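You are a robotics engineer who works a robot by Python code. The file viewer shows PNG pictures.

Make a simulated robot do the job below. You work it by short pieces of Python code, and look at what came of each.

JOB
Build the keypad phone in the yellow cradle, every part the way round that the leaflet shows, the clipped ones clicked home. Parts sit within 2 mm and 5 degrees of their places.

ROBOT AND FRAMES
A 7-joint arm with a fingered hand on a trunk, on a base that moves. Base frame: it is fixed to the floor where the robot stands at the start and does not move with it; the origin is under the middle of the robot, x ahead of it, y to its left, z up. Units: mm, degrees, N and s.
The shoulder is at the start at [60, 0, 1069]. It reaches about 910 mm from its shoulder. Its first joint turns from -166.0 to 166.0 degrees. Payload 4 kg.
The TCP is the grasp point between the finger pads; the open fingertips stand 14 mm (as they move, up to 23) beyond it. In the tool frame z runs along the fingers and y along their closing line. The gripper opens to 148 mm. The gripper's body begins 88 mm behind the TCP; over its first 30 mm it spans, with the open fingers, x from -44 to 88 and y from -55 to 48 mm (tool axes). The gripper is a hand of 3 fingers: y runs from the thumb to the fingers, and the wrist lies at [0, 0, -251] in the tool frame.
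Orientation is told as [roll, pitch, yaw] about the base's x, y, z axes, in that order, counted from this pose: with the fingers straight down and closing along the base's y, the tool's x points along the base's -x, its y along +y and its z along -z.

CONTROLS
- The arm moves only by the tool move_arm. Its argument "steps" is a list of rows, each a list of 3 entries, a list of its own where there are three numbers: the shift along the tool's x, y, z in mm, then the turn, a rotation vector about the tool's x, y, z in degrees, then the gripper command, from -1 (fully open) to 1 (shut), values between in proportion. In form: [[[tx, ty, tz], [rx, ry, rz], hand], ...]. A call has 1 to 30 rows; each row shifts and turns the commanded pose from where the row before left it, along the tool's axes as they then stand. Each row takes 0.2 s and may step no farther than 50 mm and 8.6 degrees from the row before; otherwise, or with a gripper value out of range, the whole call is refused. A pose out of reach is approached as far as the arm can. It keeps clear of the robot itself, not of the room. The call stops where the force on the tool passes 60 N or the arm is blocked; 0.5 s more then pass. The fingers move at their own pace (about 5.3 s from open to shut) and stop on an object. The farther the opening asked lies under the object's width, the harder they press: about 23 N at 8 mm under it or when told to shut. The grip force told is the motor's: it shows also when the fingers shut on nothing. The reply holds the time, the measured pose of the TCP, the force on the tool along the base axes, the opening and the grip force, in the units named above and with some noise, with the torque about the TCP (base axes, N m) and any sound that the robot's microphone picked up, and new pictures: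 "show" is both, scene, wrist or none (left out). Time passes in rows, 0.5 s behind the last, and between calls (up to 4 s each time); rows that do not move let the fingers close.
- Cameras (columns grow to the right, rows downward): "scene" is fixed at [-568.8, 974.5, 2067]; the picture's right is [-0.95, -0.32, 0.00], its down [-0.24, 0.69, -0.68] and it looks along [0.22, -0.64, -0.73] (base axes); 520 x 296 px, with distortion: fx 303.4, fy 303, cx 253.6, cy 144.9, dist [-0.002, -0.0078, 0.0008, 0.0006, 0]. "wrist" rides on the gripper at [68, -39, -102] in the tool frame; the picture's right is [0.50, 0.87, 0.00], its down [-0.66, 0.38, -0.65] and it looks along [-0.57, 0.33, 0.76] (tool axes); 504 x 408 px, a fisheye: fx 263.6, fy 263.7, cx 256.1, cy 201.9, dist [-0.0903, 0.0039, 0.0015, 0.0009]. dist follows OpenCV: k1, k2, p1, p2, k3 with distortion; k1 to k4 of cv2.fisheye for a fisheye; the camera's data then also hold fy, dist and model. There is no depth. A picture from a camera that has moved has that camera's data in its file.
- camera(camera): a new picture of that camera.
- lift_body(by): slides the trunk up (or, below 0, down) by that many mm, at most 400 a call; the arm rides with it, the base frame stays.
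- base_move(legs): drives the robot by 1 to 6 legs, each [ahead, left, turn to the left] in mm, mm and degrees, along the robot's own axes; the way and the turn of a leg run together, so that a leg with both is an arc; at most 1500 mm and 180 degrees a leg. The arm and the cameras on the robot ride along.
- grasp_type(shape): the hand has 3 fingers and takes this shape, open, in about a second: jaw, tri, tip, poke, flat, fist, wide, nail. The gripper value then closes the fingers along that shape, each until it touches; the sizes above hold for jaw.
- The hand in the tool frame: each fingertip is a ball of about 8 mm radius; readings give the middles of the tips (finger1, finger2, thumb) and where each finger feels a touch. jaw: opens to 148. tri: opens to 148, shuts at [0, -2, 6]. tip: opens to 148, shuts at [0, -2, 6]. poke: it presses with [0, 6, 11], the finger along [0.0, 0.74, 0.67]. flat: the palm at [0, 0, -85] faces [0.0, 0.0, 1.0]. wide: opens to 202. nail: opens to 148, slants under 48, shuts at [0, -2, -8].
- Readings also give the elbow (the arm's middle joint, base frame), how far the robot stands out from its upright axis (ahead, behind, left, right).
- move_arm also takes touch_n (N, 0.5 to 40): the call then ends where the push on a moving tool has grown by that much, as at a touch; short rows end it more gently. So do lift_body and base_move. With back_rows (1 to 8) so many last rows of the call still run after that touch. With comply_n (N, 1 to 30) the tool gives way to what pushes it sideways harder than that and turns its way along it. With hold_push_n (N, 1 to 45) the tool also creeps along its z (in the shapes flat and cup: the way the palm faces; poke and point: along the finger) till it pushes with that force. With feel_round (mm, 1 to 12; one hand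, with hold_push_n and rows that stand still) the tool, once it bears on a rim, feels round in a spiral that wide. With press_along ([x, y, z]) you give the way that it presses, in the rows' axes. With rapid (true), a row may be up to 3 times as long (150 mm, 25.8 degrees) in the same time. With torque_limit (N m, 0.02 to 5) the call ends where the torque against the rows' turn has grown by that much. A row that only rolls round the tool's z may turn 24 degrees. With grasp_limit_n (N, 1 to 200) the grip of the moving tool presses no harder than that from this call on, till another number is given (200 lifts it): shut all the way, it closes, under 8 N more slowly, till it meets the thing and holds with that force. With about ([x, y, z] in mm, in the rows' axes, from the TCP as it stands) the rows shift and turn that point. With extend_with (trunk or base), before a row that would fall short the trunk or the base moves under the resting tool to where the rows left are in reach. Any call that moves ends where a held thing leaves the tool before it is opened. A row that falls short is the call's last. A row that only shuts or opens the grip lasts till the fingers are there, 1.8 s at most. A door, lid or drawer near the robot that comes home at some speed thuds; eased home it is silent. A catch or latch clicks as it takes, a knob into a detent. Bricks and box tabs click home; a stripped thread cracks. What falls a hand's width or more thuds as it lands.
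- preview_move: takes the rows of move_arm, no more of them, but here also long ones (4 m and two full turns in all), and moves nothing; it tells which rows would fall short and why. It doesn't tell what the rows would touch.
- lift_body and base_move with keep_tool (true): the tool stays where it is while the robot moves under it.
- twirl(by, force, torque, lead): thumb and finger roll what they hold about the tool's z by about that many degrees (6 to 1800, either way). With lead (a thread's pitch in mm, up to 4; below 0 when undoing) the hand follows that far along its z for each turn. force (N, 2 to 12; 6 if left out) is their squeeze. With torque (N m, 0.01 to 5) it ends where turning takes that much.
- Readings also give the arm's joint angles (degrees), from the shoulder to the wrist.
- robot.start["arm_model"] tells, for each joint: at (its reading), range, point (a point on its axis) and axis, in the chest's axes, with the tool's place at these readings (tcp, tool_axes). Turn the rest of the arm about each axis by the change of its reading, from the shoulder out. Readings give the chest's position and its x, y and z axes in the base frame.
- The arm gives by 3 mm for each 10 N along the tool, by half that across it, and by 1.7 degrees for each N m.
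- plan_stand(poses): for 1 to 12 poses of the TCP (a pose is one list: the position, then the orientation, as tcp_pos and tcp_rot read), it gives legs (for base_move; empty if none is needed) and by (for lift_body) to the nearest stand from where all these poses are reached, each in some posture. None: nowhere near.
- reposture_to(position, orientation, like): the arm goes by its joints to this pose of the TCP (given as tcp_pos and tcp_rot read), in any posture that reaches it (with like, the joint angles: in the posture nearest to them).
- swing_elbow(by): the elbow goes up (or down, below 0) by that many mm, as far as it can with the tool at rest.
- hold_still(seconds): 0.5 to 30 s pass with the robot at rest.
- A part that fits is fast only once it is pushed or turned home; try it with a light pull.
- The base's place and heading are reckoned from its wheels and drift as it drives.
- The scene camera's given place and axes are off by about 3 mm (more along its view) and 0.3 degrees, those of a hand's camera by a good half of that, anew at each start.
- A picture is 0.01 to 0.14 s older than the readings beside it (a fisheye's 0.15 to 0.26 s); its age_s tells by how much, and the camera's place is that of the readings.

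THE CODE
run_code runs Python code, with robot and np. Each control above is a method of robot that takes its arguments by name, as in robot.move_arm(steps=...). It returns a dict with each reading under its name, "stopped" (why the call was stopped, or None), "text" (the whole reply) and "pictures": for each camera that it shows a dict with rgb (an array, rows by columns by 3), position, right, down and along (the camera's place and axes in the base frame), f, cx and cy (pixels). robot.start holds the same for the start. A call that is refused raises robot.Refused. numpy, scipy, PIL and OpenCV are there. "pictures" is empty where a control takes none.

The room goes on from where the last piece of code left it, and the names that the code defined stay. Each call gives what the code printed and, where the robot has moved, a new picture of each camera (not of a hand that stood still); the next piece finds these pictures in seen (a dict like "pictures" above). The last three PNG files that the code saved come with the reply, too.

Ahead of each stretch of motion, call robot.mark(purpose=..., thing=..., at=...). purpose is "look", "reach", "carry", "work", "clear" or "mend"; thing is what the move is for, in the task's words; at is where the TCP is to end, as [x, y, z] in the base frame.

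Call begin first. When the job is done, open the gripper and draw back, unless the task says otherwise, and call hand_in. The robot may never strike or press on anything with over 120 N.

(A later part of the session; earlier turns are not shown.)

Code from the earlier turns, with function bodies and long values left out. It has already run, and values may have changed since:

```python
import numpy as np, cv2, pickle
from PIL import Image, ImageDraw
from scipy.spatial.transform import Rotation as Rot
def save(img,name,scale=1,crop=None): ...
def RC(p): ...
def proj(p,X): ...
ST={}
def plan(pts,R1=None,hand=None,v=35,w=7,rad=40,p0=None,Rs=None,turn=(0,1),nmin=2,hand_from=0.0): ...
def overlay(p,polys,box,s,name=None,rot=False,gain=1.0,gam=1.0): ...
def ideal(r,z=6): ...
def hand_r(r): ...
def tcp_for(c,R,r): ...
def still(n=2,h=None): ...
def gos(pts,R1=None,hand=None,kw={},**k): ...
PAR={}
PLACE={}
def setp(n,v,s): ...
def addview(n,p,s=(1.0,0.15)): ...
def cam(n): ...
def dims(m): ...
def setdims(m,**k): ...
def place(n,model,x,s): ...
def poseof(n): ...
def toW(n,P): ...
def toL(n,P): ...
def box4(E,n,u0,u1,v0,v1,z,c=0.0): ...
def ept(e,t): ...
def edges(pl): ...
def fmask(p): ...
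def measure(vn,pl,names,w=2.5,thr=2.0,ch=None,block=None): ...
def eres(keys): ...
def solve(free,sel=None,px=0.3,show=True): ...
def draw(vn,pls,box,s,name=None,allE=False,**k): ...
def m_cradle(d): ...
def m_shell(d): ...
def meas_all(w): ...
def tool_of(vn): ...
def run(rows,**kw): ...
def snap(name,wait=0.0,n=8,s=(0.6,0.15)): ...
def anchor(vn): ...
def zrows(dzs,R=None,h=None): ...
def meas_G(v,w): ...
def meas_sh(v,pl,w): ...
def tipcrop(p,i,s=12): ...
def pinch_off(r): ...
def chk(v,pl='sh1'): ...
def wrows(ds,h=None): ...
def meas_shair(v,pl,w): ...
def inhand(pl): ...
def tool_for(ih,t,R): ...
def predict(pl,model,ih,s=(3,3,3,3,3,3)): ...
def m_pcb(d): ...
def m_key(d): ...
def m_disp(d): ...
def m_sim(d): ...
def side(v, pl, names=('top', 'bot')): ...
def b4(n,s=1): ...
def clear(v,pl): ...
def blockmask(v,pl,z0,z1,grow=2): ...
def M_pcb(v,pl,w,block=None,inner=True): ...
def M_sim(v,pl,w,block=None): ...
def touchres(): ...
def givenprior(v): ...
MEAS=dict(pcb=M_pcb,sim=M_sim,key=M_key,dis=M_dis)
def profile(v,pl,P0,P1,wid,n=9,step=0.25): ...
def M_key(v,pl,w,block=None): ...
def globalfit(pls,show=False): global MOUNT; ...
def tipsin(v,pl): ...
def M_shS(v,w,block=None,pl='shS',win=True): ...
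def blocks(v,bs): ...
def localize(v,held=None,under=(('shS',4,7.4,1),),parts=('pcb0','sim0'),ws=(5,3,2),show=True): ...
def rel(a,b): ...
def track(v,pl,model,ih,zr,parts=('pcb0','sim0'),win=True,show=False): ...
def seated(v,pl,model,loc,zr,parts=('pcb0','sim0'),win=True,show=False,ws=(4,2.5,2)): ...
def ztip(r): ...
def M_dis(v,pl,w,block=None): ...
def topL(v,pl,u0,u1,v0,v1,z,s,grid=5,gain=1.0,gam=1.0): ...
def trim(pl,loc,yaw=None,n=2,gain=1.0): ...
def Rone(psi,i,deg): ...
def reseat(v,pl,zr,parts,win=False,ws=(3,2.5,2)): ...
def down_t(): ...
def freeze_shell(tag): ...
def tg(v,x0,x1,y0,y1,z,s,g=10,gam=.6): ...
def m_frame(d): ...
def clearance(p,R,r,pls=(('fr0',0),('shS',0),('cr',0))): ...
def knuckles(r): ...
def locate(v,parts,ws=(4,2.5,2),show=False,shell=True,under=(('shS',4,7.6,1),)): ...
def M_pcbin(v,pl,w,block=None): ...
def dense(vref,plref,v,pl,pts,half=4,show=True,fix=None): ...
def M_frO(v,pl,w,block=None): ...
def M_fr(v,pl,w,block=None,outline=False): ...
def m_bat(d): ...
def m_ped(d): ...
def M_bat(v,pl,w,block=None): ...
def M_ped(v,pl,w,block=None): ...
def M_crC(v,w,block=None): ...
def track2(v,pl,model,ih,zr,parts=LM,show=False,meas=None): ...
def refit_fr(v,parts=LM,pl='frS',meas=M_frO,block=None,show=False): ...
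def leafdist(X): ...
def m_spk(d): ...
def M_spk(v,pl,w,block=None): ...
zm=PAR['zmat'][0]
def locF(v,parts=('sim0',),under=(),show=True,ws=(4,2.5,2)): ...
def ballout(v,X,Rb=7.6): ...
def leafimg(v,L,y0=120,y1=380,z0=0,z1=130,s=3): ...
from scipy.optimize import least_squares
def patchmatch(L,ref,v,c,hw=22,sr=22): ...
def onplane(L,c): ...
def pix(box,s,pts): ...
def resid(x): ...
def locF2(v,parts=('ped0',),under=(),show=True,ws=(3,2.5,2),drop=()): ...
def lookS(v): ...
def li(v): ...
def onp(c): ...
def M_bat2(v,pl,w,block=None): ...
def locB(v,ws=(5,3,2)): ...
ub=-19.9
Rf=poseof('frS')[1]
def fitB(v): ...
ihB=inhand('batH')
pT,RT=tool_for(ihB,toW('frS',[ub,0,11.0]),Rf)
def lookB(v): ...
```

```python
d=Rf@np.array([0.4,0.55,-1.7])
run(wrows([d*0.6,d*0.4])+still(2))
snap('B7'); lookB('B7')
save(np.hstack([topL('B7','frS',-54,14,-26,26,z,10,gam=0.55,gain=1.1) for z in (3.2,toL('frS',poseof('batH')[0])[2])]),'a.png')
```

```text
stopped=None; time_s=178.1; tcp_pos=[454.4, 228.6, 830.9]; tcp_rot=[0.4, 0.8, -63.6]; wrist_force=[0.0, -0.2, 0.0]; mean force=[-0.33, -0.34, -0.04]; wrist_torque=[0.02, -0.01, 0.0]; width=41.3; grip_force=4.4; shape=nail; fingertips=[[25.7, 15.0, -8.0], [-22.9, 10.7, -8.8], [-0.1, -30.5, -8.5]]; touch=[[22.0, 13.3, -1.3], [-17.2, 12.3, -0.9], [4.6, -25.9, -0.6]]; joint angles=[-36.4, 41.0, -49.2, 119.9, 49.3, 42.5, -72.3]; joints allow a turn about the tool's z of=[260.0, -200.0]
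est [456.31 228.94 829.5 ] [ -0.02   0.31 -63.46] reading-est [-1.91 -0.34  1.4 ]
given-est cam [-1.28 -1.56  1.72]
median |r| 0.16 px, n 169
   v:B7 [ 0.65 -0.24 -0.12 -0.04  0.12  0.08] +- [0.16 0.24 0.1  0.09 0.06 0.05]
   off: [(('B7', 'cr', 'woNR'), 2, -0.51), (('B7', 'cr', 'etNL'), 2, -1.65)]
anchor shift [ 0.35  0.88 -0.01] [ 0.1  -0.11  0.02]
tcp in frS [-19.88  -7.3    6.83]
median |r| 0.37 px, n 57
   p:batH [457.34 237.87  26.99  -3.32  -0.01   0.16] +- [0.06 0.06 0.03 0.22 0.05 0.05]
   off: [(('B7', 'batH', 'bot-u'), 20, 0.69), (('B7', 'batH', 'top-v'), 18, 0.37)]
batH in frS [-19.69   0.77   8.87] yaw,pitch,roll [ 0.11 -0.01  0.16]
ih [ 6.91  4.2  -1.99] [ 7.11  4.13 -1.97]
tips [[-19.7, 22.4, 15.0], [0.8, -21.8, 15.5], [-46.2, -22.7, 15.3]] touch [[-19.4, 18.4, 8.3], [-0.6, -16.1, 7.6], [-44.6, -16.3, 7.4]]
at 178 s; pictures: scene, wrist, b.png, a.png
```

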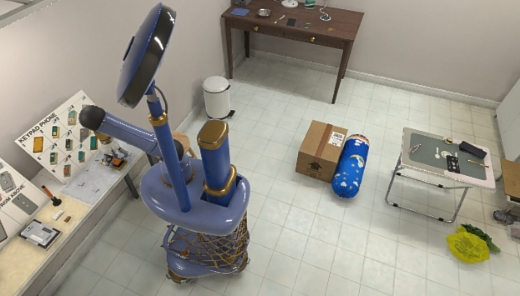

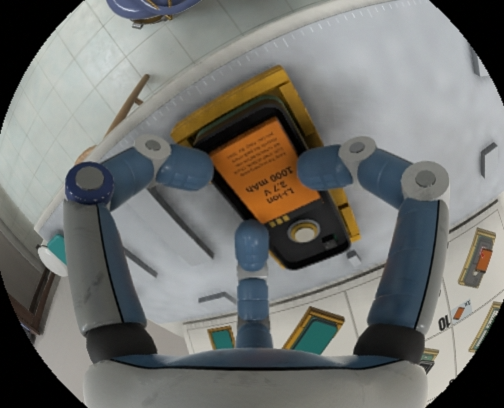

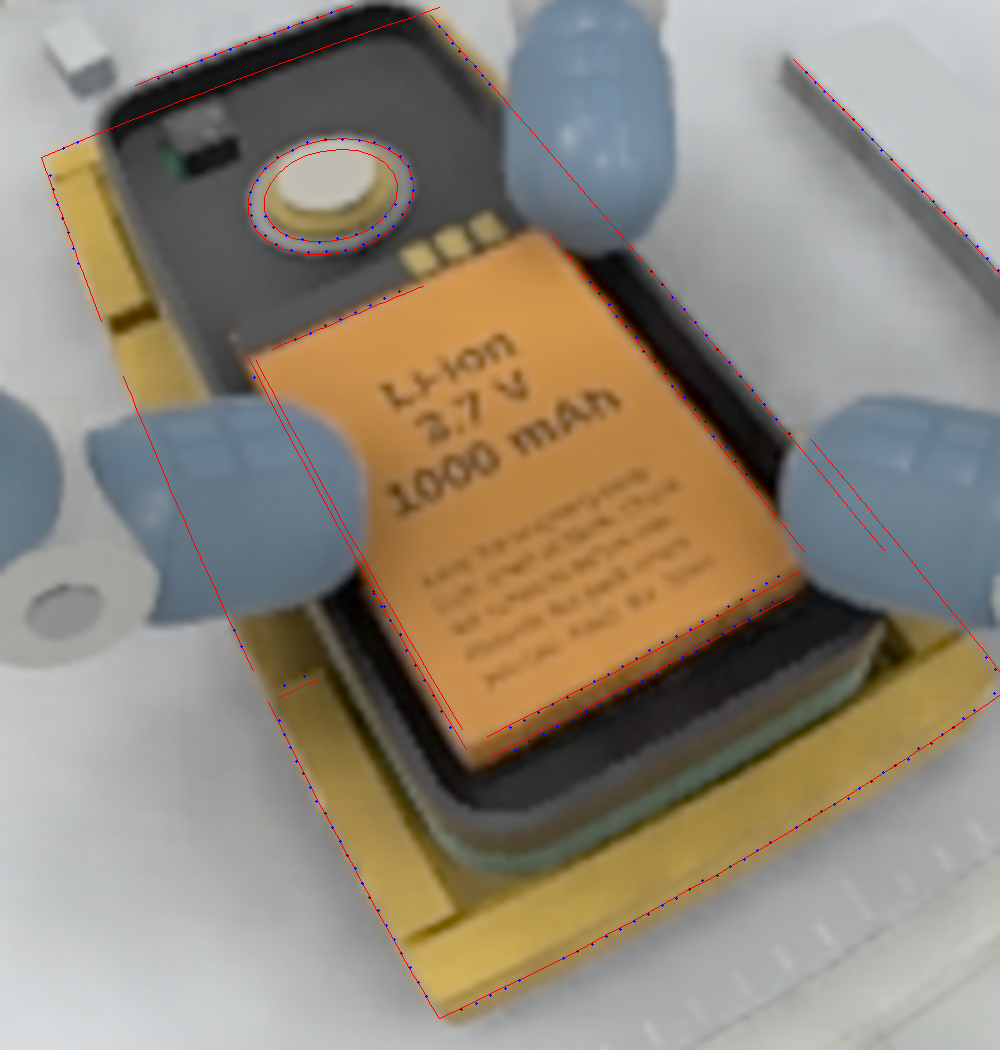

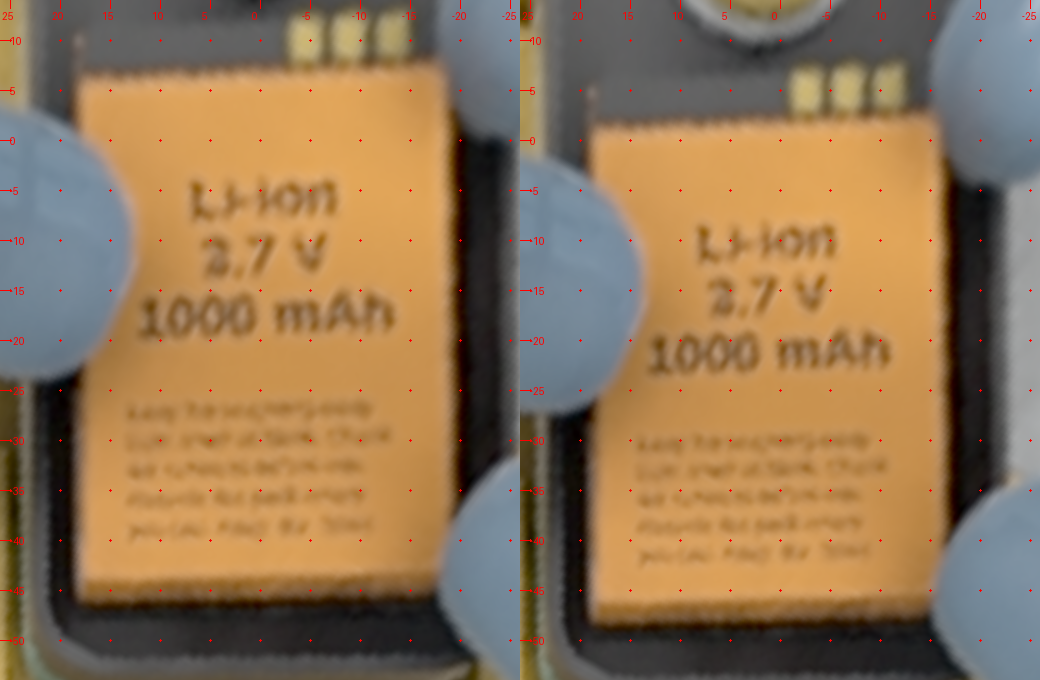

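```python
from scipy.ndimage import gaussian_filter, map_coordinates
def densefit(vref,plref,v,pl,Lp,sig=(2,2,0.5,3,3,3),chan=lambda I:I@[0.5,0.4,0.1]):
    def prep(vv): 
        I=chan(np.asarray(cam(vv)['rgb']).astype(float)); return gaussian_filter(I,0.6)/gaussian_filter(I,2.5)
    A_,B_=prep(vref),prep(v)
    u=proj(cam(vref),toW(plref,Lp)); a=map_coordinates(A_,[u[:,1],u[:,0]],order=3)
    t0,R0_=poseof(pl)
    def f(x):
        R=R0_@Rot.from_euler('ZYX',x[3:6],degrees=True).as_matrix(); u=proj(cam(v),t0+R0_@x[:3]+Lp@R.T)
        return np.r_[((map_coordinates(B_,[u[:,1],u[:,0]],order=3)-1)*(1+x[6])-(a-1))/0.03,x[:6]/np.array(sig)]
    s=least_squares(f,np.zeros(7),loss='soft_l1',diff_step=None,x_scale=1.0); x=s.x
    R=R0_@Rot.from_euler('ZYX',x[3:6],degrees=True).as_matrix(); t=t0+R0_@x[:3]
    sd=np.sqrt(np.diag(np.linalg.inv(s.jac.T@s.jac)))
    print('in frS',toL('frS',t).round(2),Rot.from_matrix(poseof('frS')[1].T@R).as_euler('ZYX',degrees=True).round(2),'sd',sd.round(2),'rms',np.std(s.fun).round(2))
    return t,R
uu,vv_=np.meshgrid(np.arange(-23.5,13,0.5),np.arange(-13,12,0.5)); Lb=np.c_[uu.ravel(),vv_.ravel(),0*uu.ravel()]
Lb=Lb[~((Lb[:,1]>9)&(Lb[:,0]>-5))]
uu,vv_=np.meshgrid(np.arange(18,24.5,0.5),np.arange(-13,13,0.5)); Lb=np.r_[Lb,np.c_[uu.ravel(),vv_.ravel(),0*uu.ravel()]]
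for vr in('B1','B2'): densefit(vr,'bat0','B7','batH',Lb)
save(np.hstack([topL(v,'bat0',-34,34,-26,26,0,10,gam=0.7) for v in ('B1','B2')]),'a.png')
```

```text
in frS [-19.49   1.19   8.99] [ 0.47  0.74 -2.67] sd [0.06 0.03 0.09 0.03 0.08 0.07 0.01] rms 0.93
in frS [-19.63   1.23   9.1 ] [ 0.32  0.67 -2.51] sd [0.06 0.03 0.1  0.04 0.08 0.08 0.01] rms 0.98
at 178 s; pictures: a.png
```

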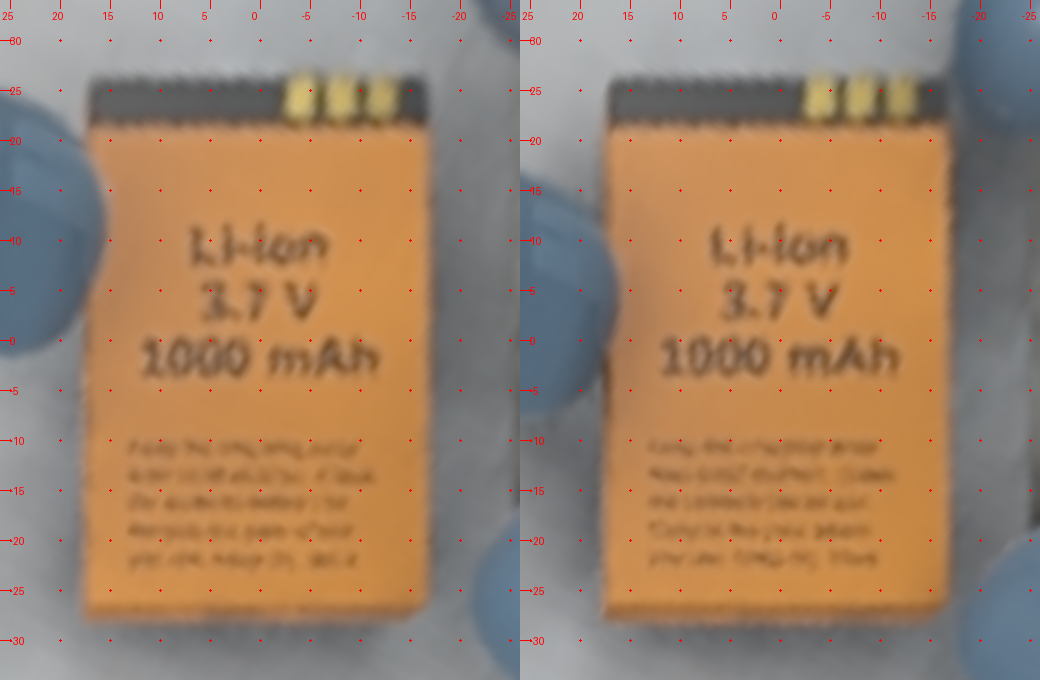

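```python
t,R=densefit('B2','bat0','B7','batH',Lb); ihB=(ST['R'].T@(t-ST['p']),ST['R'].T@R)
pT,RT=tool_for(ihB,toW('frS',[ub,0.2,8.9]),Rf@Rot.from_euler('ZYX',[0,0.4,-1.6],degrees=True).as_matrix()); print(Rf.T@(pT-ST['p']))
run(plan([pT],RT,v=2.0,nmin=2)+still(2))
def lookB(v):
    predict('batH','bat',ihB)
    locF2(v,under=(('batH',-4.5,0,2),),drop=(('frS','ri'),),ws=(5,3,2))
    predict('batH','bat',ihB); o=densefit('B2','bat0',v,'batH',Lb); tipsin(v,'frS')
    draw(v,['cr','frS','ped0'],(170,60,370,270),5,'b.png',rot=True,gam=0.6); return o
snap('B8'); t,R=lookB('B8')
```

```text
in frS [-19.63   1.23   9.1 ] [ 0.32  0.67 -2.51] sd [0.06 0.03 0.1  0.04 0.08 0.08 0.01] rms 0.98
[-0.3038881  -0.98842256 -0.34046393]
stopped=None; time_s=179.2; tcp_pos=[452.8, 227.3, 828.8]; tcp_rot=[0.8, 1.4, -64.0]; wrist_force=[0.0, 0.1, -0.8]; mean force=[0.11, 0.36, -0.09]; wrist_torque=[0.01, -0.01, 0.0]; width=41.3; grip_force=4.1; shape=nail; fingertips=[[25.7, 15.0, -8.0], [-22.9, 10.7, -8.8], [-0.1, -30.5, -8.5]]; touch=[[21.8, 12.5, -0.6], [-16.8, 13.1, -1.6], [5.4, -25.9, -0.5]]; joint angles=[-35.5, 40.7, -48.8, 120.2, 50.0, 42.2, -73.0]; joints allow a turn about the tool's z of=[260.0, -200.0]
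est [456.3  228.86 829.14] [  0.8    1.01 -63.76] reading-est [-3.5  -1.56 -0.34]
given-est cam [-1.44 -2.05  1.33]
median |r| 0.21 px, n 171
   v:B8 [ 0.29  0.09 -0.17 -0.04 -0.27 -0.  ] +- [0.17 0.23 0.1  0.09 0.06 0.05]
   off: []
anchor shift [-0.14 -0.28  0.24] [-0.19  0.08 -0.17]
tcp in frS [-20.31  -8.58   6.73]
in frS [-19.98  -0.08   9.09] [-0.17  0.44 -1.83] sd [0.06 0.03 0.1  0.03 0.08 0.08 0.01] rms 0.98
tips [[-19.9, 21.0, 15.3], [0.3, -23.4, 15.3], [-46.8, -23.8, 14.9]] touch [[-20.2, 16.5, 7.8], [-0.6, -16.8, 8.2], [-45.5, -16.6, 7.0]]
at 179 s; pictures: scene, wrist, b.png
```

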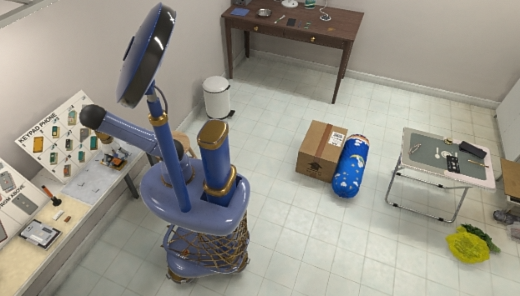

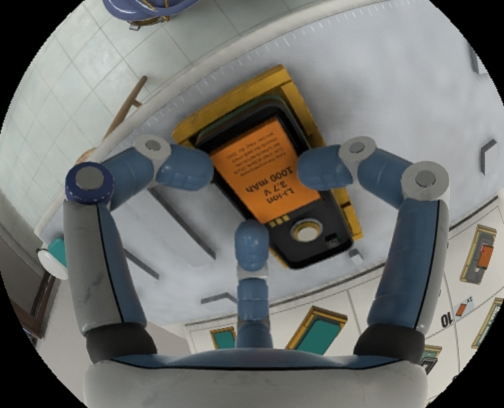

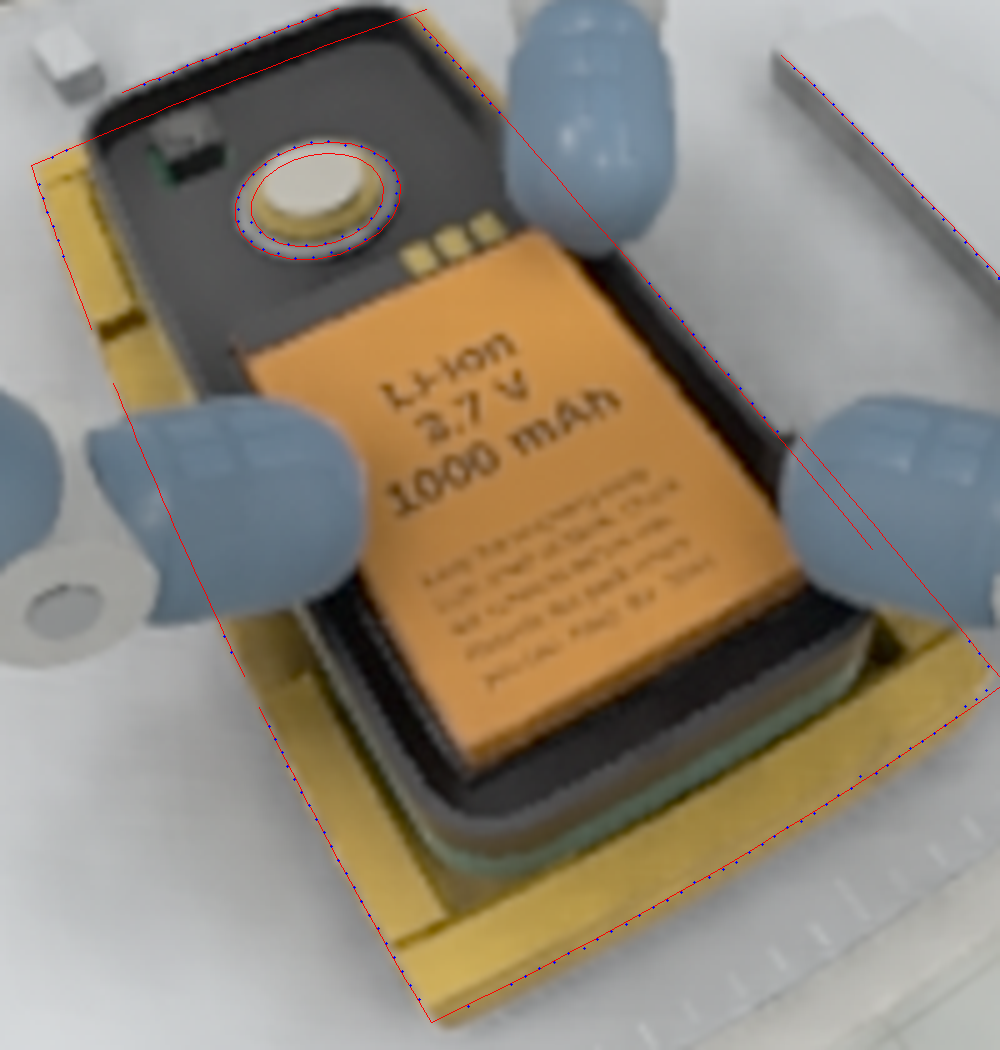

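```python
robot.mark(purpose='clear',thing='battery',at=(ST['p']+[0,0,3]).round(1).tolist())
h=hand_r(33)
run(still(3,h)+zrows([1.5,1.5],h=h)+still(2,h))
t=toW('frS',[ub,0,6.1]); place('batS','bat',np.r_[t-[0,0,zm],PAR['p:frS'][3],0,0],(1,1,1,3,3,3))
snap('B9'); locF2('B9',under=(('batS',-4.5,0,2),),drop=(('frS','ri'),),ws=(5,3,2))
densefit('B2','bat0','B9','batS',Lb,sig=(2,2,2,3,3,3))
draw('B9',['batS'],(170,60,370,270),5,'b.png',rot=True,gam=0.6,allE=True)
overlay(cam('B9'),[],(170,60,370,270),5,'a.png',rot=True,gam=0.55)
```

```text
stopped=None; time_s=181.1; tcp_pos=[453.6, 226.4, 832.0]; tcp_rot=[0.8, 1.4, -64.0]; wrist_force=[0.4, -0.5, -0.3]; mean force=[0.06, -0.2, -0.15]; wrist_torque=[0.01, 0.03, 0.0]; width=49.3; grip_force=0.0; shape=nail; fingertips=[[27.9, 17.3, -6.8], [-28.2, 17.2, -7.1], [-0.1, -32.5, -8.2]]; joint angles=[-35.6, 40.5, -49.1, 120.1, 49.6, 42.5, -72.8]; joints allow a turn about the tool's z of=[260.0, -200.0]
est [456.16 228.58 832.39] [  0.64   0.87 -63.93] reading-est [-2.56 -2.18 -0.39]
given-est cam [-0.86 -2.32  0.14]
median |r| 0.15 px, n 176
   v:B9 [-0.53  0.59  0.94  0.12  0.04  0.06] +- [0.15 0.21 0.09 0.08 0.06 0.05]
   off: [(('B9', 'cr', 'midL'), 3, -0.42)]
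anchor shift [ 0.47 -0.83 -0.49] [ 0.12  0.06 -0.01]
tcp in frS [-19.79  -9.37   9.24]
in frS [-18.6   -2.6    1.05] [-0.51 -8.81 -8.63] sd [0.2  0.1  0.34 0.21 0.53 0.62 0.01] rms 2.95
at 181 s; pictures: scene, wrist, b.png, a.png
```

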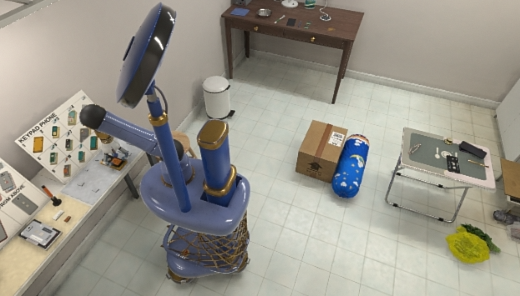

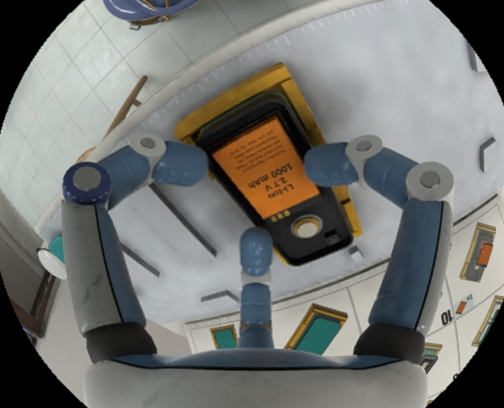

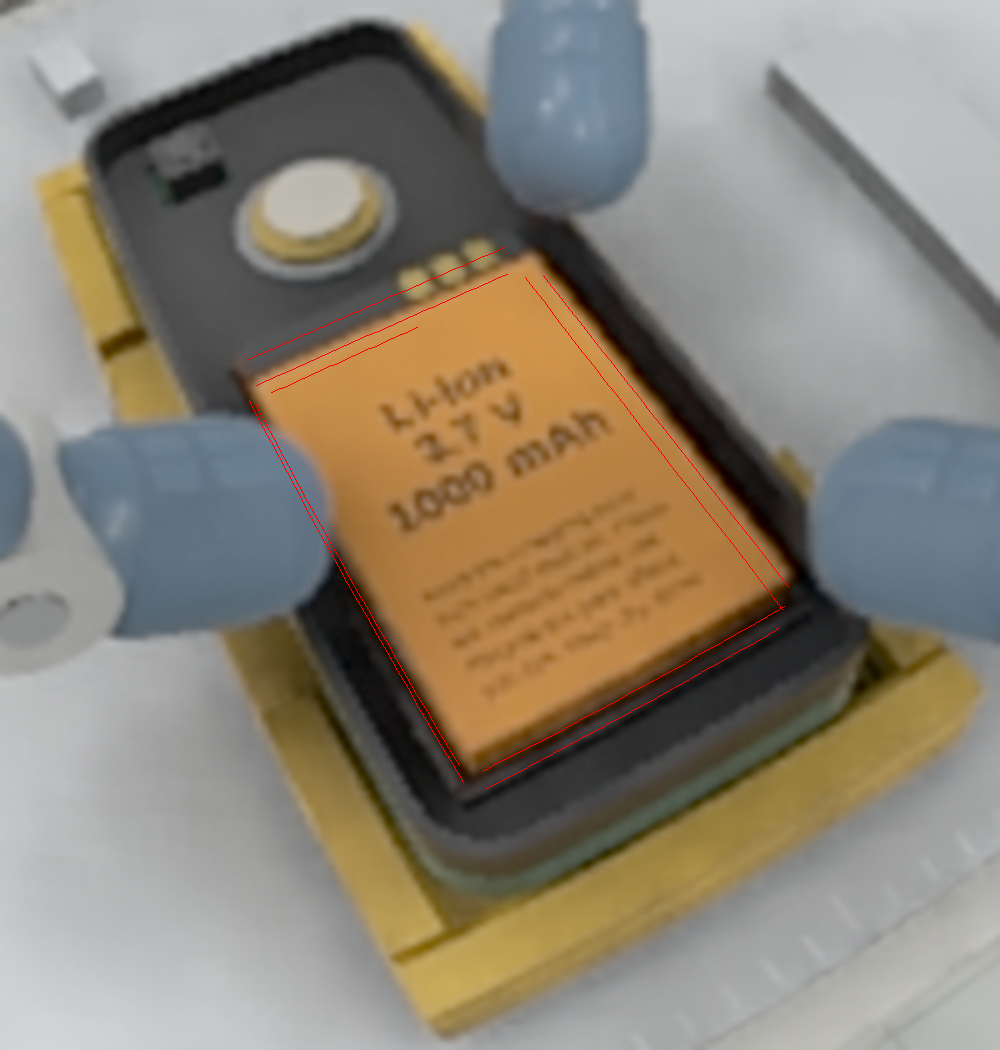

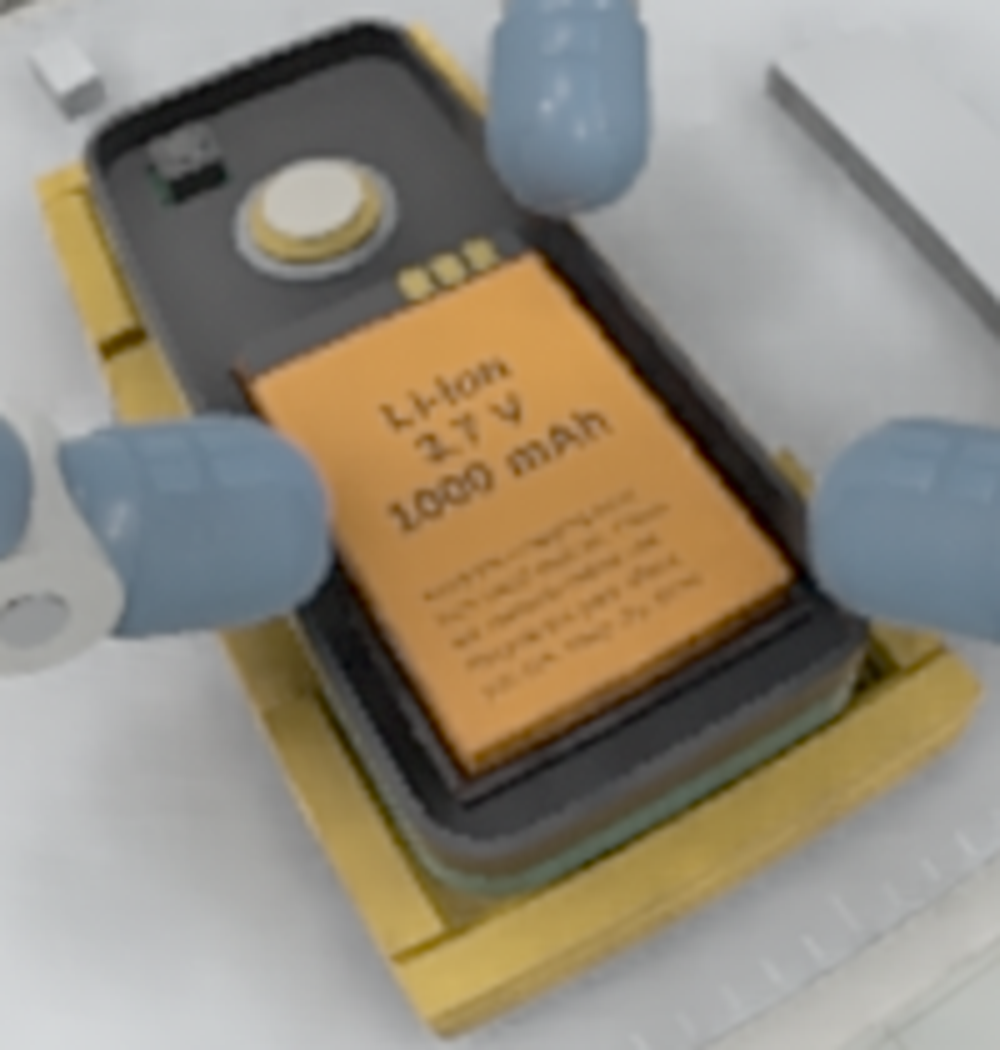

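```python
for loc,e in [([ub+1,0,7],[0,-2,0]),([ub,0,8],[0,0,0]),([ub+1.5,0,6.5],[0,-2,0])]:
    t=toW('frS',loc); place('batX','bat',np.r_[t-[0,0,zm],PAR['p:frS'][3]+e[0],e[1],e[2]],(1,1,1,3,3,3))
    t,R=densefit('B2','bat0','B9','batX',Lb,sig=(2,2,2,3,3,3))
    t,R=densefit('B1','bat0','B9','batX',Lb,sig=(2,2,2,3,3,3))
save(np.hstack([topL('B9','frS',-54,14,-26,26,z,11,gam=0.5,gain=1.1) for z in (3.2,7)]),'a.png')
```

```text
in frS [-17.59  -1.05   5.78] [ 0.67 -0.42 -0.22] sd [0.07 0.03 0.11 0.04 0.09 0.09 0.01] rms 0.97
in frS [-17.32  -1.14   5.47] [ 0.83 -0.5  -0.35] sd [0.06 0.03 0.11 0.04 0.09 0.09 0.01] rms 0.88
in frS [-17.59  -1.05   5.79] [ 0.67 -0.42 -0.22] sd [0.07 0.03 0.11 0.04 0.09 0.09 0.01] rms 0.97
in frS [-17.32  -1.14   5.48] [ 0.83 -0.5  -0.35] sd [0.07 0.03 0.11 0.04 0.09 0.09 0.01] rms 0.88
in frS [-17.59  -1.05   5.78] [ 0.67 -0.43 -0.22] sd [0.07 0.03 0.11 0.04 0.09 0.09 0.01] rms 0.97
in frS [-17.32  -1.14   5.47] [ 0.83 -0.5  -0.35] sd [0.06 0.03 0.11 0.04 0.09 0.09 0.01] rms 0.88
at 181 s; pictures: a.png
```

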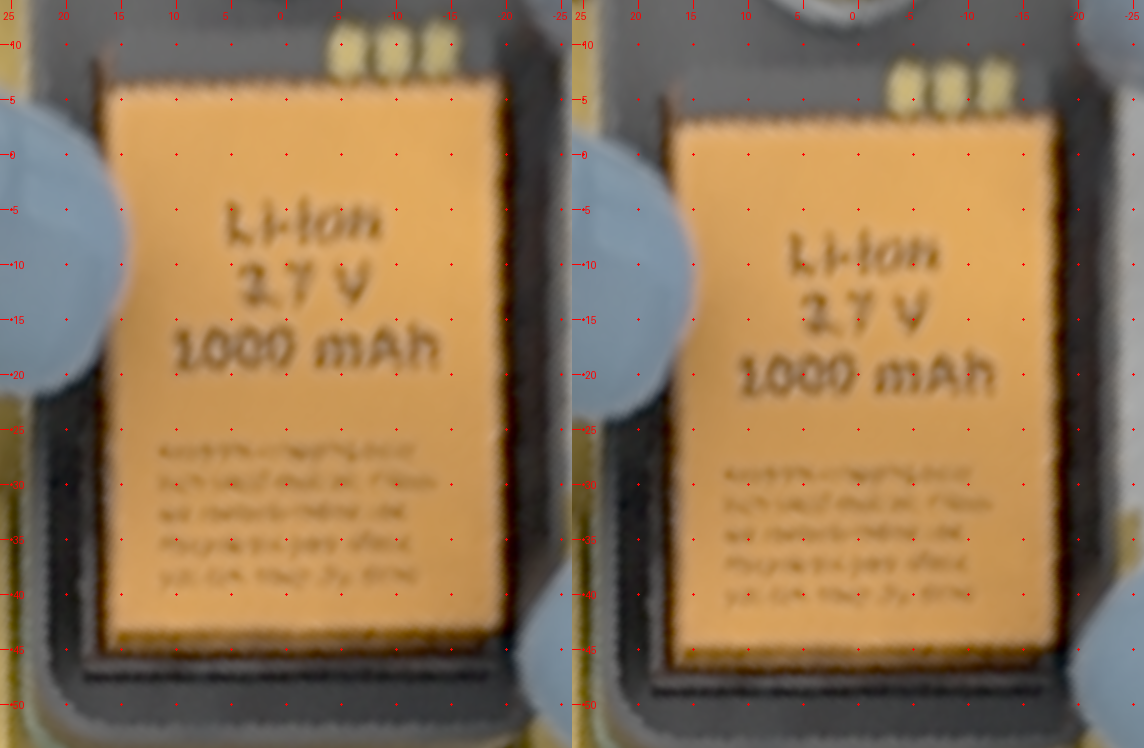

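```python
draw('B9',['frS','cr'],(165,50,370,275),5,'b.png',rot=True,gam=0.5,allE=True)
save(np.hstack([topL(v,'frS',-60,-30,-26,26,z,10,gam=0.45,gain=1.2) for v,z in (('B9',3.2),('B8',3.2),('B5',3.2))]),'a.png')
save(np.hstack([topL(v,'frS',-62,62,-32,32,z,7,gam=0.5,gain=1.2) for v,z in (('B9',6.7),('B5',6.7),('Si4',6.7))]),'c.png')
```

```text
at 181 s; pictures: b.png, a.png, c.png
```

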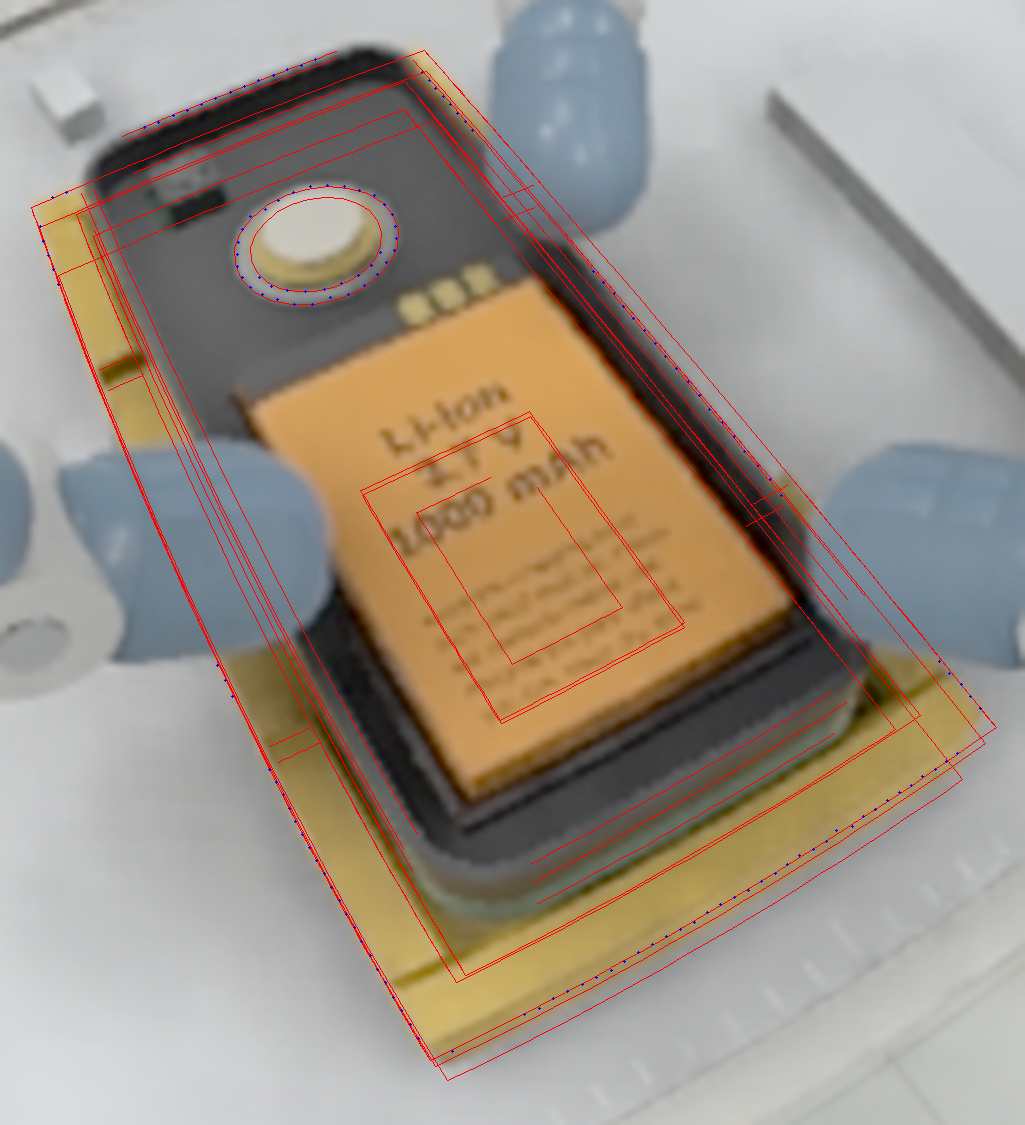

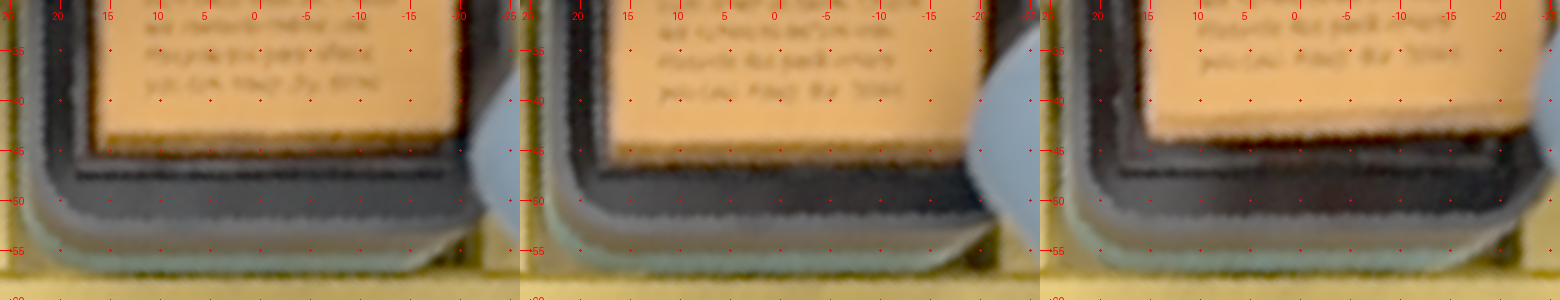

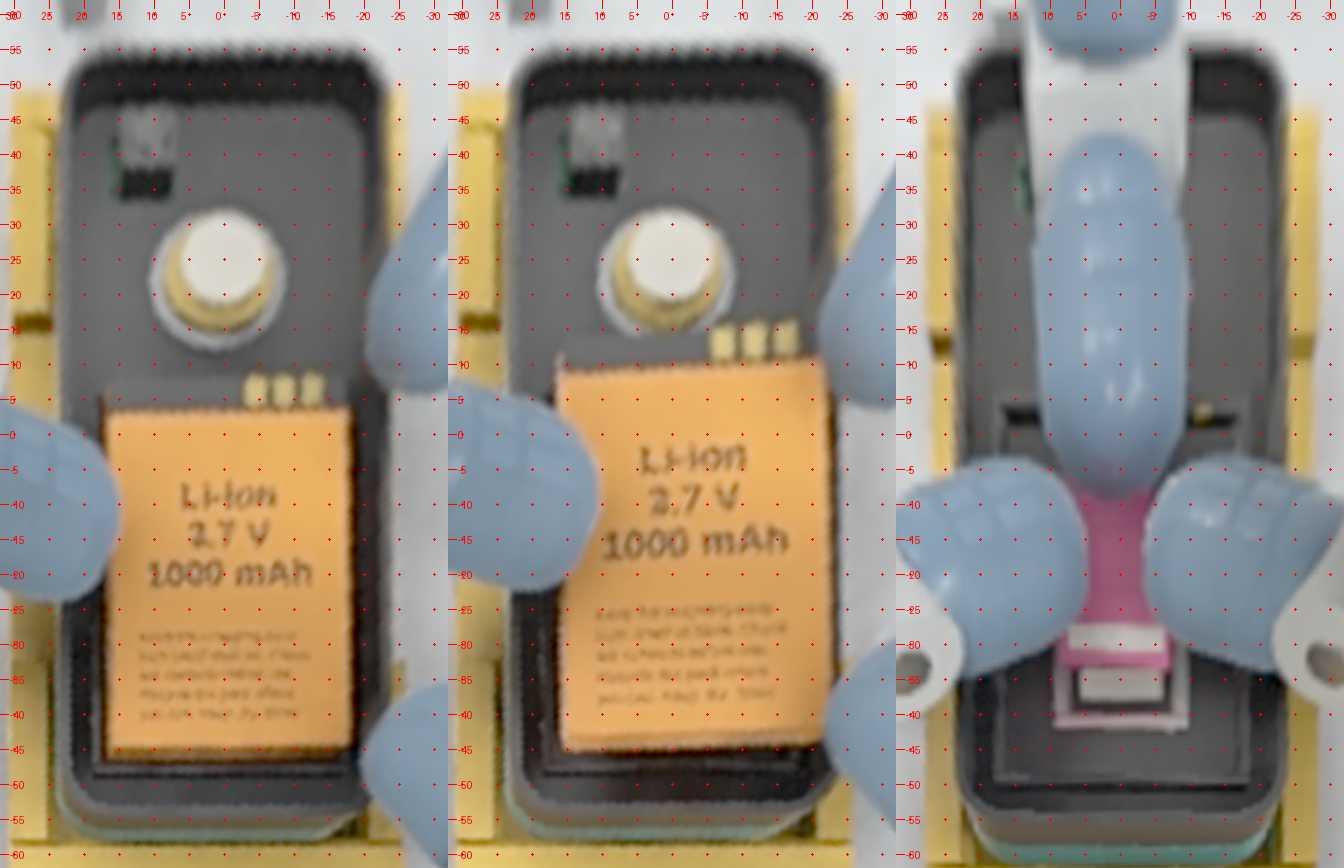

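```python
def prof(v,z,u0,u1,vr=(-10,10),axis='u',pl='frS'):
    us=np.arange(u0,u1,0.1); vs_=np.arange(vr[0],vr[1],0.25); U_,V_=np.meshgrid(us,vs_)
    L=np.c_[U_.ravel(),V_.ravel(),np.full(U_.size,z)] if axis=='u' else np.c_[V_.ravel(),U_.ravel(),np.full(U_.size,z)]
    u=proj(cam(v),toW(pl,L)); I=np.asarray(cam(v)['rgb']).astype(float)
    return us,np.stack([map_coordinates(I[...,c],[u[:,1],u[:,0]],order=3).reshape(U_.shape).mean(0) for c in range(3)],1)
def plotp(ps,name,H=190,W=1400,gam=0.5):
    im=Image.new('RGB',(W,H*len(ps)),'white'); d=ImageDraw.Draw(im)
    for i,(lab,(us,P)) in enumerate(ps):
        X=lambda u:(u-us[0])/(us[-1]-us[0])*W
        for g in np.arange(np.ceil(us[0]),us[-1]): d.line([(X(g),i*H),(X(g),(i+1)*H)],fill=(225,225,225)); d.text((X(g)+1,(i+1)*H-11),'%d'%g,fill='black')
        for c,col in enumerate(['red','green','blue']): d.line([(X(u),(i+1)*H-H*(max(p,0)/255)**gam) for u,p in zip(us,P[:,c])],fill=col)
        d.text((3,i*H+2),lab,fill='black'); d.line([(0,i*H),(W,i*H)],fill='black')
    im.save(name)
for v in ('Sp4','F9','Si4','B5','B9'): print(v,toL('frS',cam(v)['position']).round(1))
plotp([(v,prof(v,3.2,-60,-38)) for v in ('Sp4','F9','Si4','B5','B9')],'a.png')
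plotp([(v,prof(v,3.2,12,26,(-44,-30),'v')) for v in ('Sp4','F9','B5','B8','B9')],'b.png')
```

```text
Sp4 [-51.1   0.9 108.6]
F9 [-68.7  -0.7 110.2]
Si4 [-103.9   -0.7  101.3]
B5 [-86.6  29.7 114.7]
B9 [-86.1  28.3 111. ]
at 181 s; pictures: a.png, b.png
```

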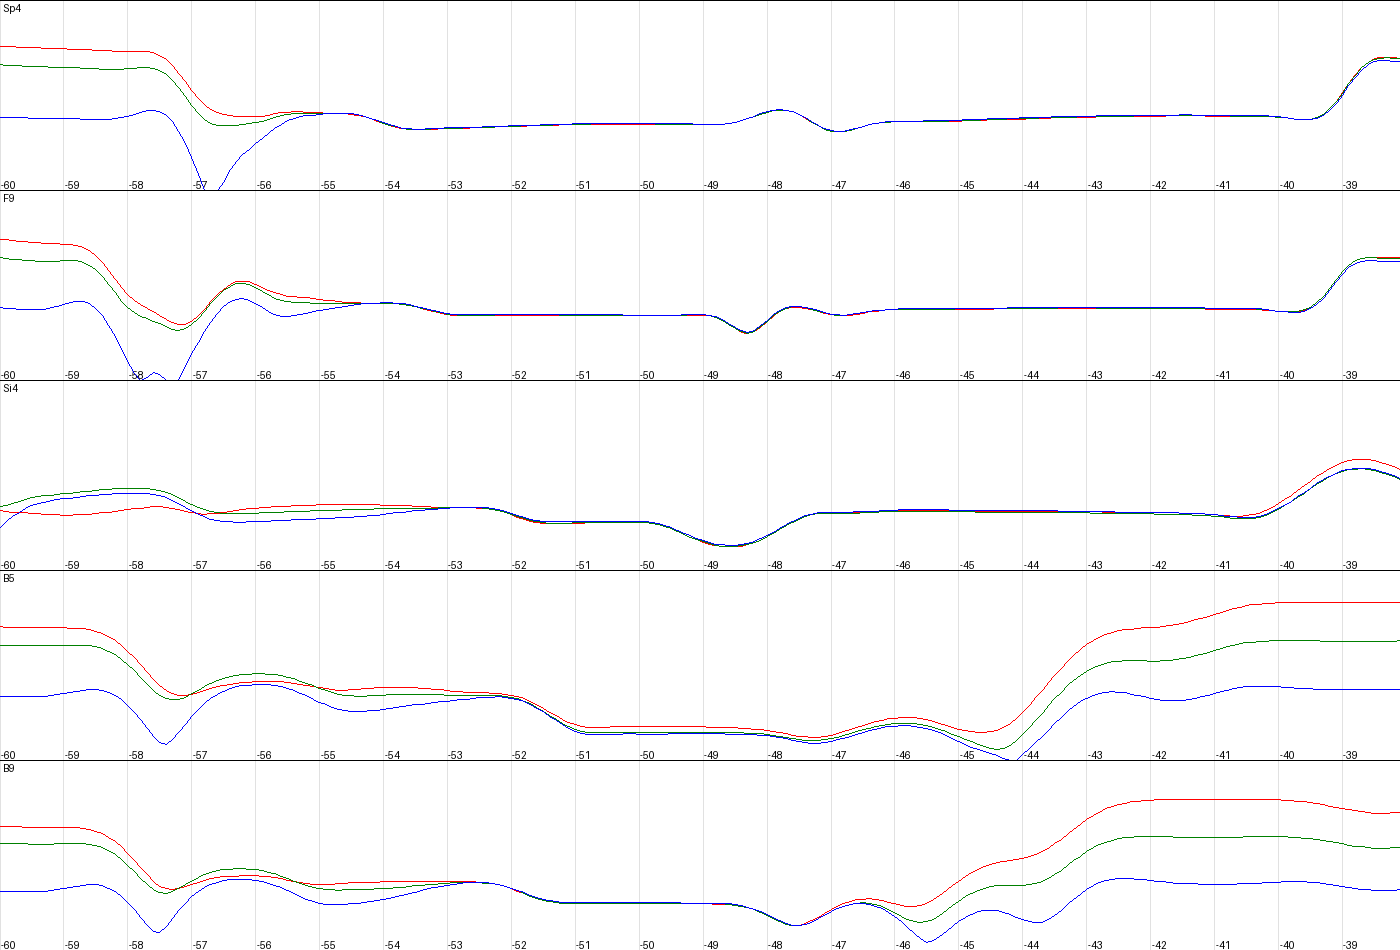

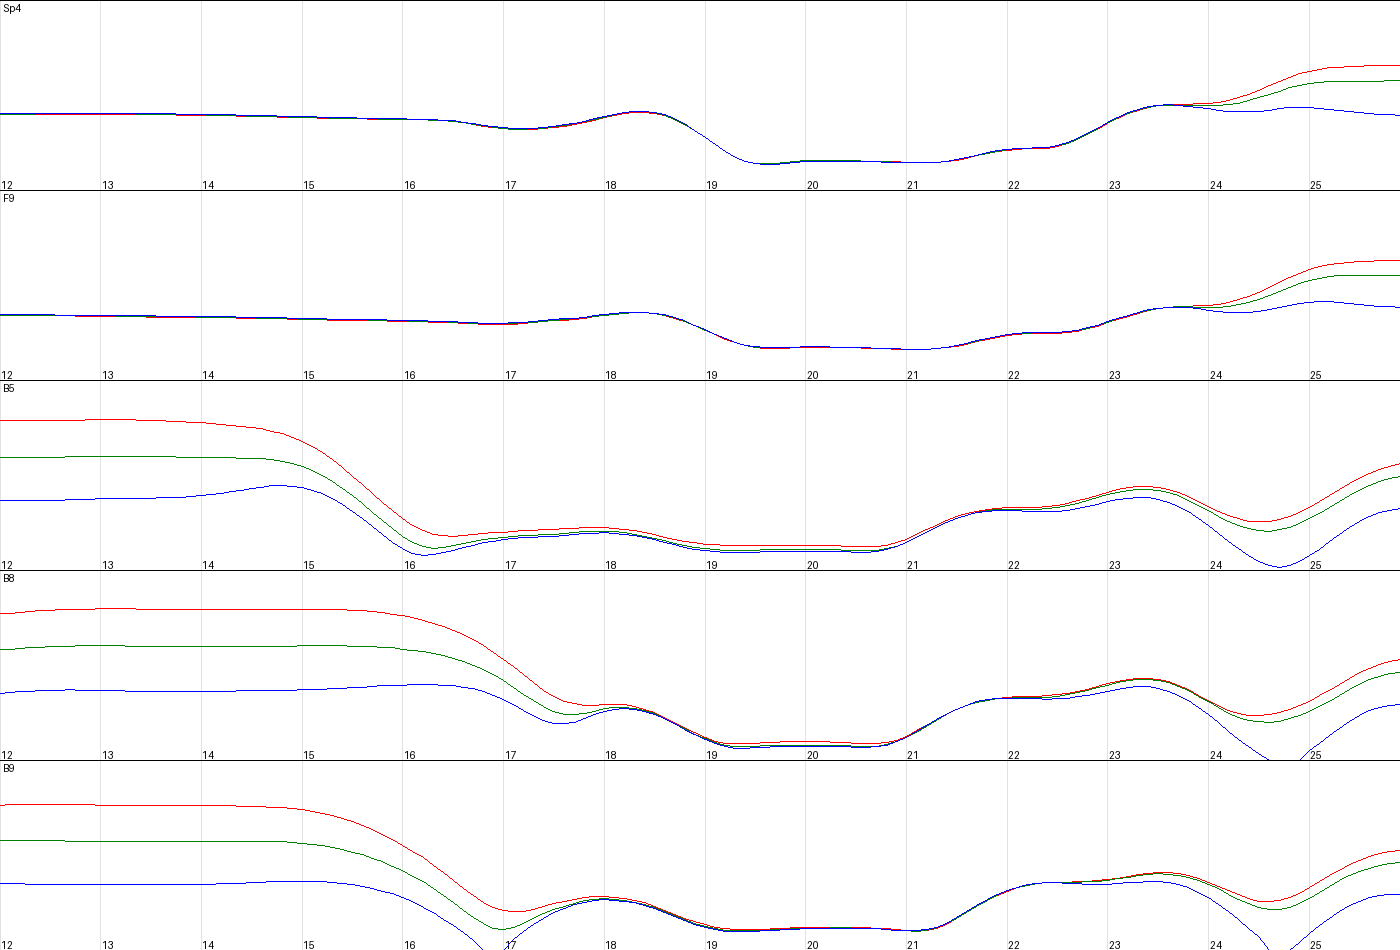

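```python
Rn=Rone(-3.4,0,14); tip1=np.array(ST['r']['fingertips'][0],float); tip1=ideal(32.6,-7.2)[0]
pn=toW('frS',[-20,0,18.0])-Rn@tip1
robot.mark(purpose='work',thing='battery',at=(pn-[0,0,4]).round(1).tolist())
rows=plan([pn],Rn,v=6,w=6.5,nmin=5)
p=ST['p'].copy(); R=ST['R'].copy()
for t,w,h in rows:
    p=p+R@np.array(t); R=R@Rot.from_rotvec(w,degrees=True).as_matrix()
    print(toL('frS',p+ideal(32.6,-7.2)@R.T).round(1).tolist(),toL('frS',p+R@knuckles(32.6)[0]).round(1))
```

```text
[[-19.5, 22.4, 17.2], [9.2, -26.2, 16.7], [-47.3, -26.7, 16.5]] [-19.8  42.1  27.2]
[[-19.7, 20.5, 17.3], [11.7, -26.4, 18.4], [-44.6, -30.2, 17.8]] [-21.1  40.3  26.7]
[[-19.9, 16.9, 17.4], [15.8, -26.7, 21.0], [-39.9, -35.8, 20.1]] [-23.3  36.9  26. ]
[[-20.1, 13.0, 17.6], [19.5, -26.9, 23.6], [-35.1, -41.3, 22.5]] [-25.5  32.9  25.1]
[[-20.2, 8.6, 17.7], [22.9, -26.9, 25.9], [-30.1, -46.5, 25.0]] [-27.5  28.3  24.3]
[[-20.1, 4.0, 17.9], [26.0, -27.0, 28.2], [-24.9, -51.4, 27.7]] [-29.4  23.2  23.4]
[[-20.0, 1.0, 18.0], [27.7, -26.9, 29.4], [-21.8, -54.3, 29.3]] [-30.4  19.8  22.9]
[[-20.0, 0.0, 18.0], [28.2, -26.9, 29.8], [-20.7, -55.2, 29.8]] [-30.8  18.6  22.7]
at 181 s; pictures: none, as the robot has not moved
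```

```python
run(rows+still(2))
def locF3(v,parts=('ped0',),under=(),ws=(5,3,2),rin=True):
    for w in ws:
        b0=blocks(v,list(under)+[('shS',4,15.1,1)]); b1=blocks(v,list(under)) if under else None
        for q in parts: MEAS[PLACE[q]](v,q,w,b0)
        M_crC(v,w,b0); M_fr(v,'frS',w,b1,outline=True)
        if rin and w<4: measure(v,'frS',[('rin-u',RINS)],w,thr=1.5,block=b1)
        solve(['v:'+v],lambda k:k[0]==v and k[1] in tuple(parts)+('cr','frS') and k[1:] not in (('frS','ri'),)+((('cr','top-u'),) if w<4 else ()),show=w==ws[-1],px=0.3 if w<4 else 1.0)
    anchor(v); print('tcp in frS',toL('frS',ST['p']).round(2))
RINS=1
snap('B10',s=(1.0,0.3)); locF3('B10',under=(('batS',-4.5,2,2),)); tipsin('B10','frS')
draw('B10',['frS','cr','batS'],(180,40,440,280),4.5,'b.png',rot=True,gam=0.5,allE=True)
overlay(cam('B10'),[],(180,40,440,280),4.5,'a.png',rot=True,gam=0.5)
```

```text
stopped=None; time_s=183.2; tcp_pos=[467.6, 205.7, 841.1]; tcp_rot=[-6.5, -11.6, -32.7]; wrist_force=[-0.4, 0.2, 0.0]; mean force=[0.3, 0.22, 0.12]; wrist_torque=[0.0, 0.0, 0.0]; width=49.3; grip_force=0.1; shape=nail; fingertips=[[27.9, 17.3, -6.8], [-28.2, 17.2, -7.1], [-0.1, -32.5, -8.2]]; joint angles=[-42.5, 38.8, -50.0, 122.8, 37.4, 28.4, -88.6]; joints allow a turn about the tool's z of=[290.0, -170.0]
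est [471.92 207.28 841.56] [ -7.11 -12.09 -32.65] reading-est [-4.32 -1.58 -0.46]
given-est cam [-2.34 -2.12  1.26]
median |r| 0.28 px, n 258
   v:B10 [-1.02  1.44 -0.94  0.35  0.64  0.12] +- [0.2  0.21 0.09 0.08 0.07 0.06]
   off: [(('B10', 'ped0', 'top-u'), 3, -2.81), (('B10', 'cr', 'woFR'), 7, -1.08), (('B10', 'cr', 'woNR'), 19, -0.4), (('B10', 'cr', 'midR'), 17, 0.56), (('B10', 'cr', 'etFR'), 2, -1.48)]
anchor shift [-0.24  0.66  1.05] [0.54 0.38 0.31]
tcp in frS [ -3.57 -28.25  19.95]
tips [[-19.6, 1.2, 19.0], [28.4, -25.5, 30.5], [-20.7, -54.5, 31.7]] touch []
at 183 s; pictures: scene, wrist, b.png, a.png
```

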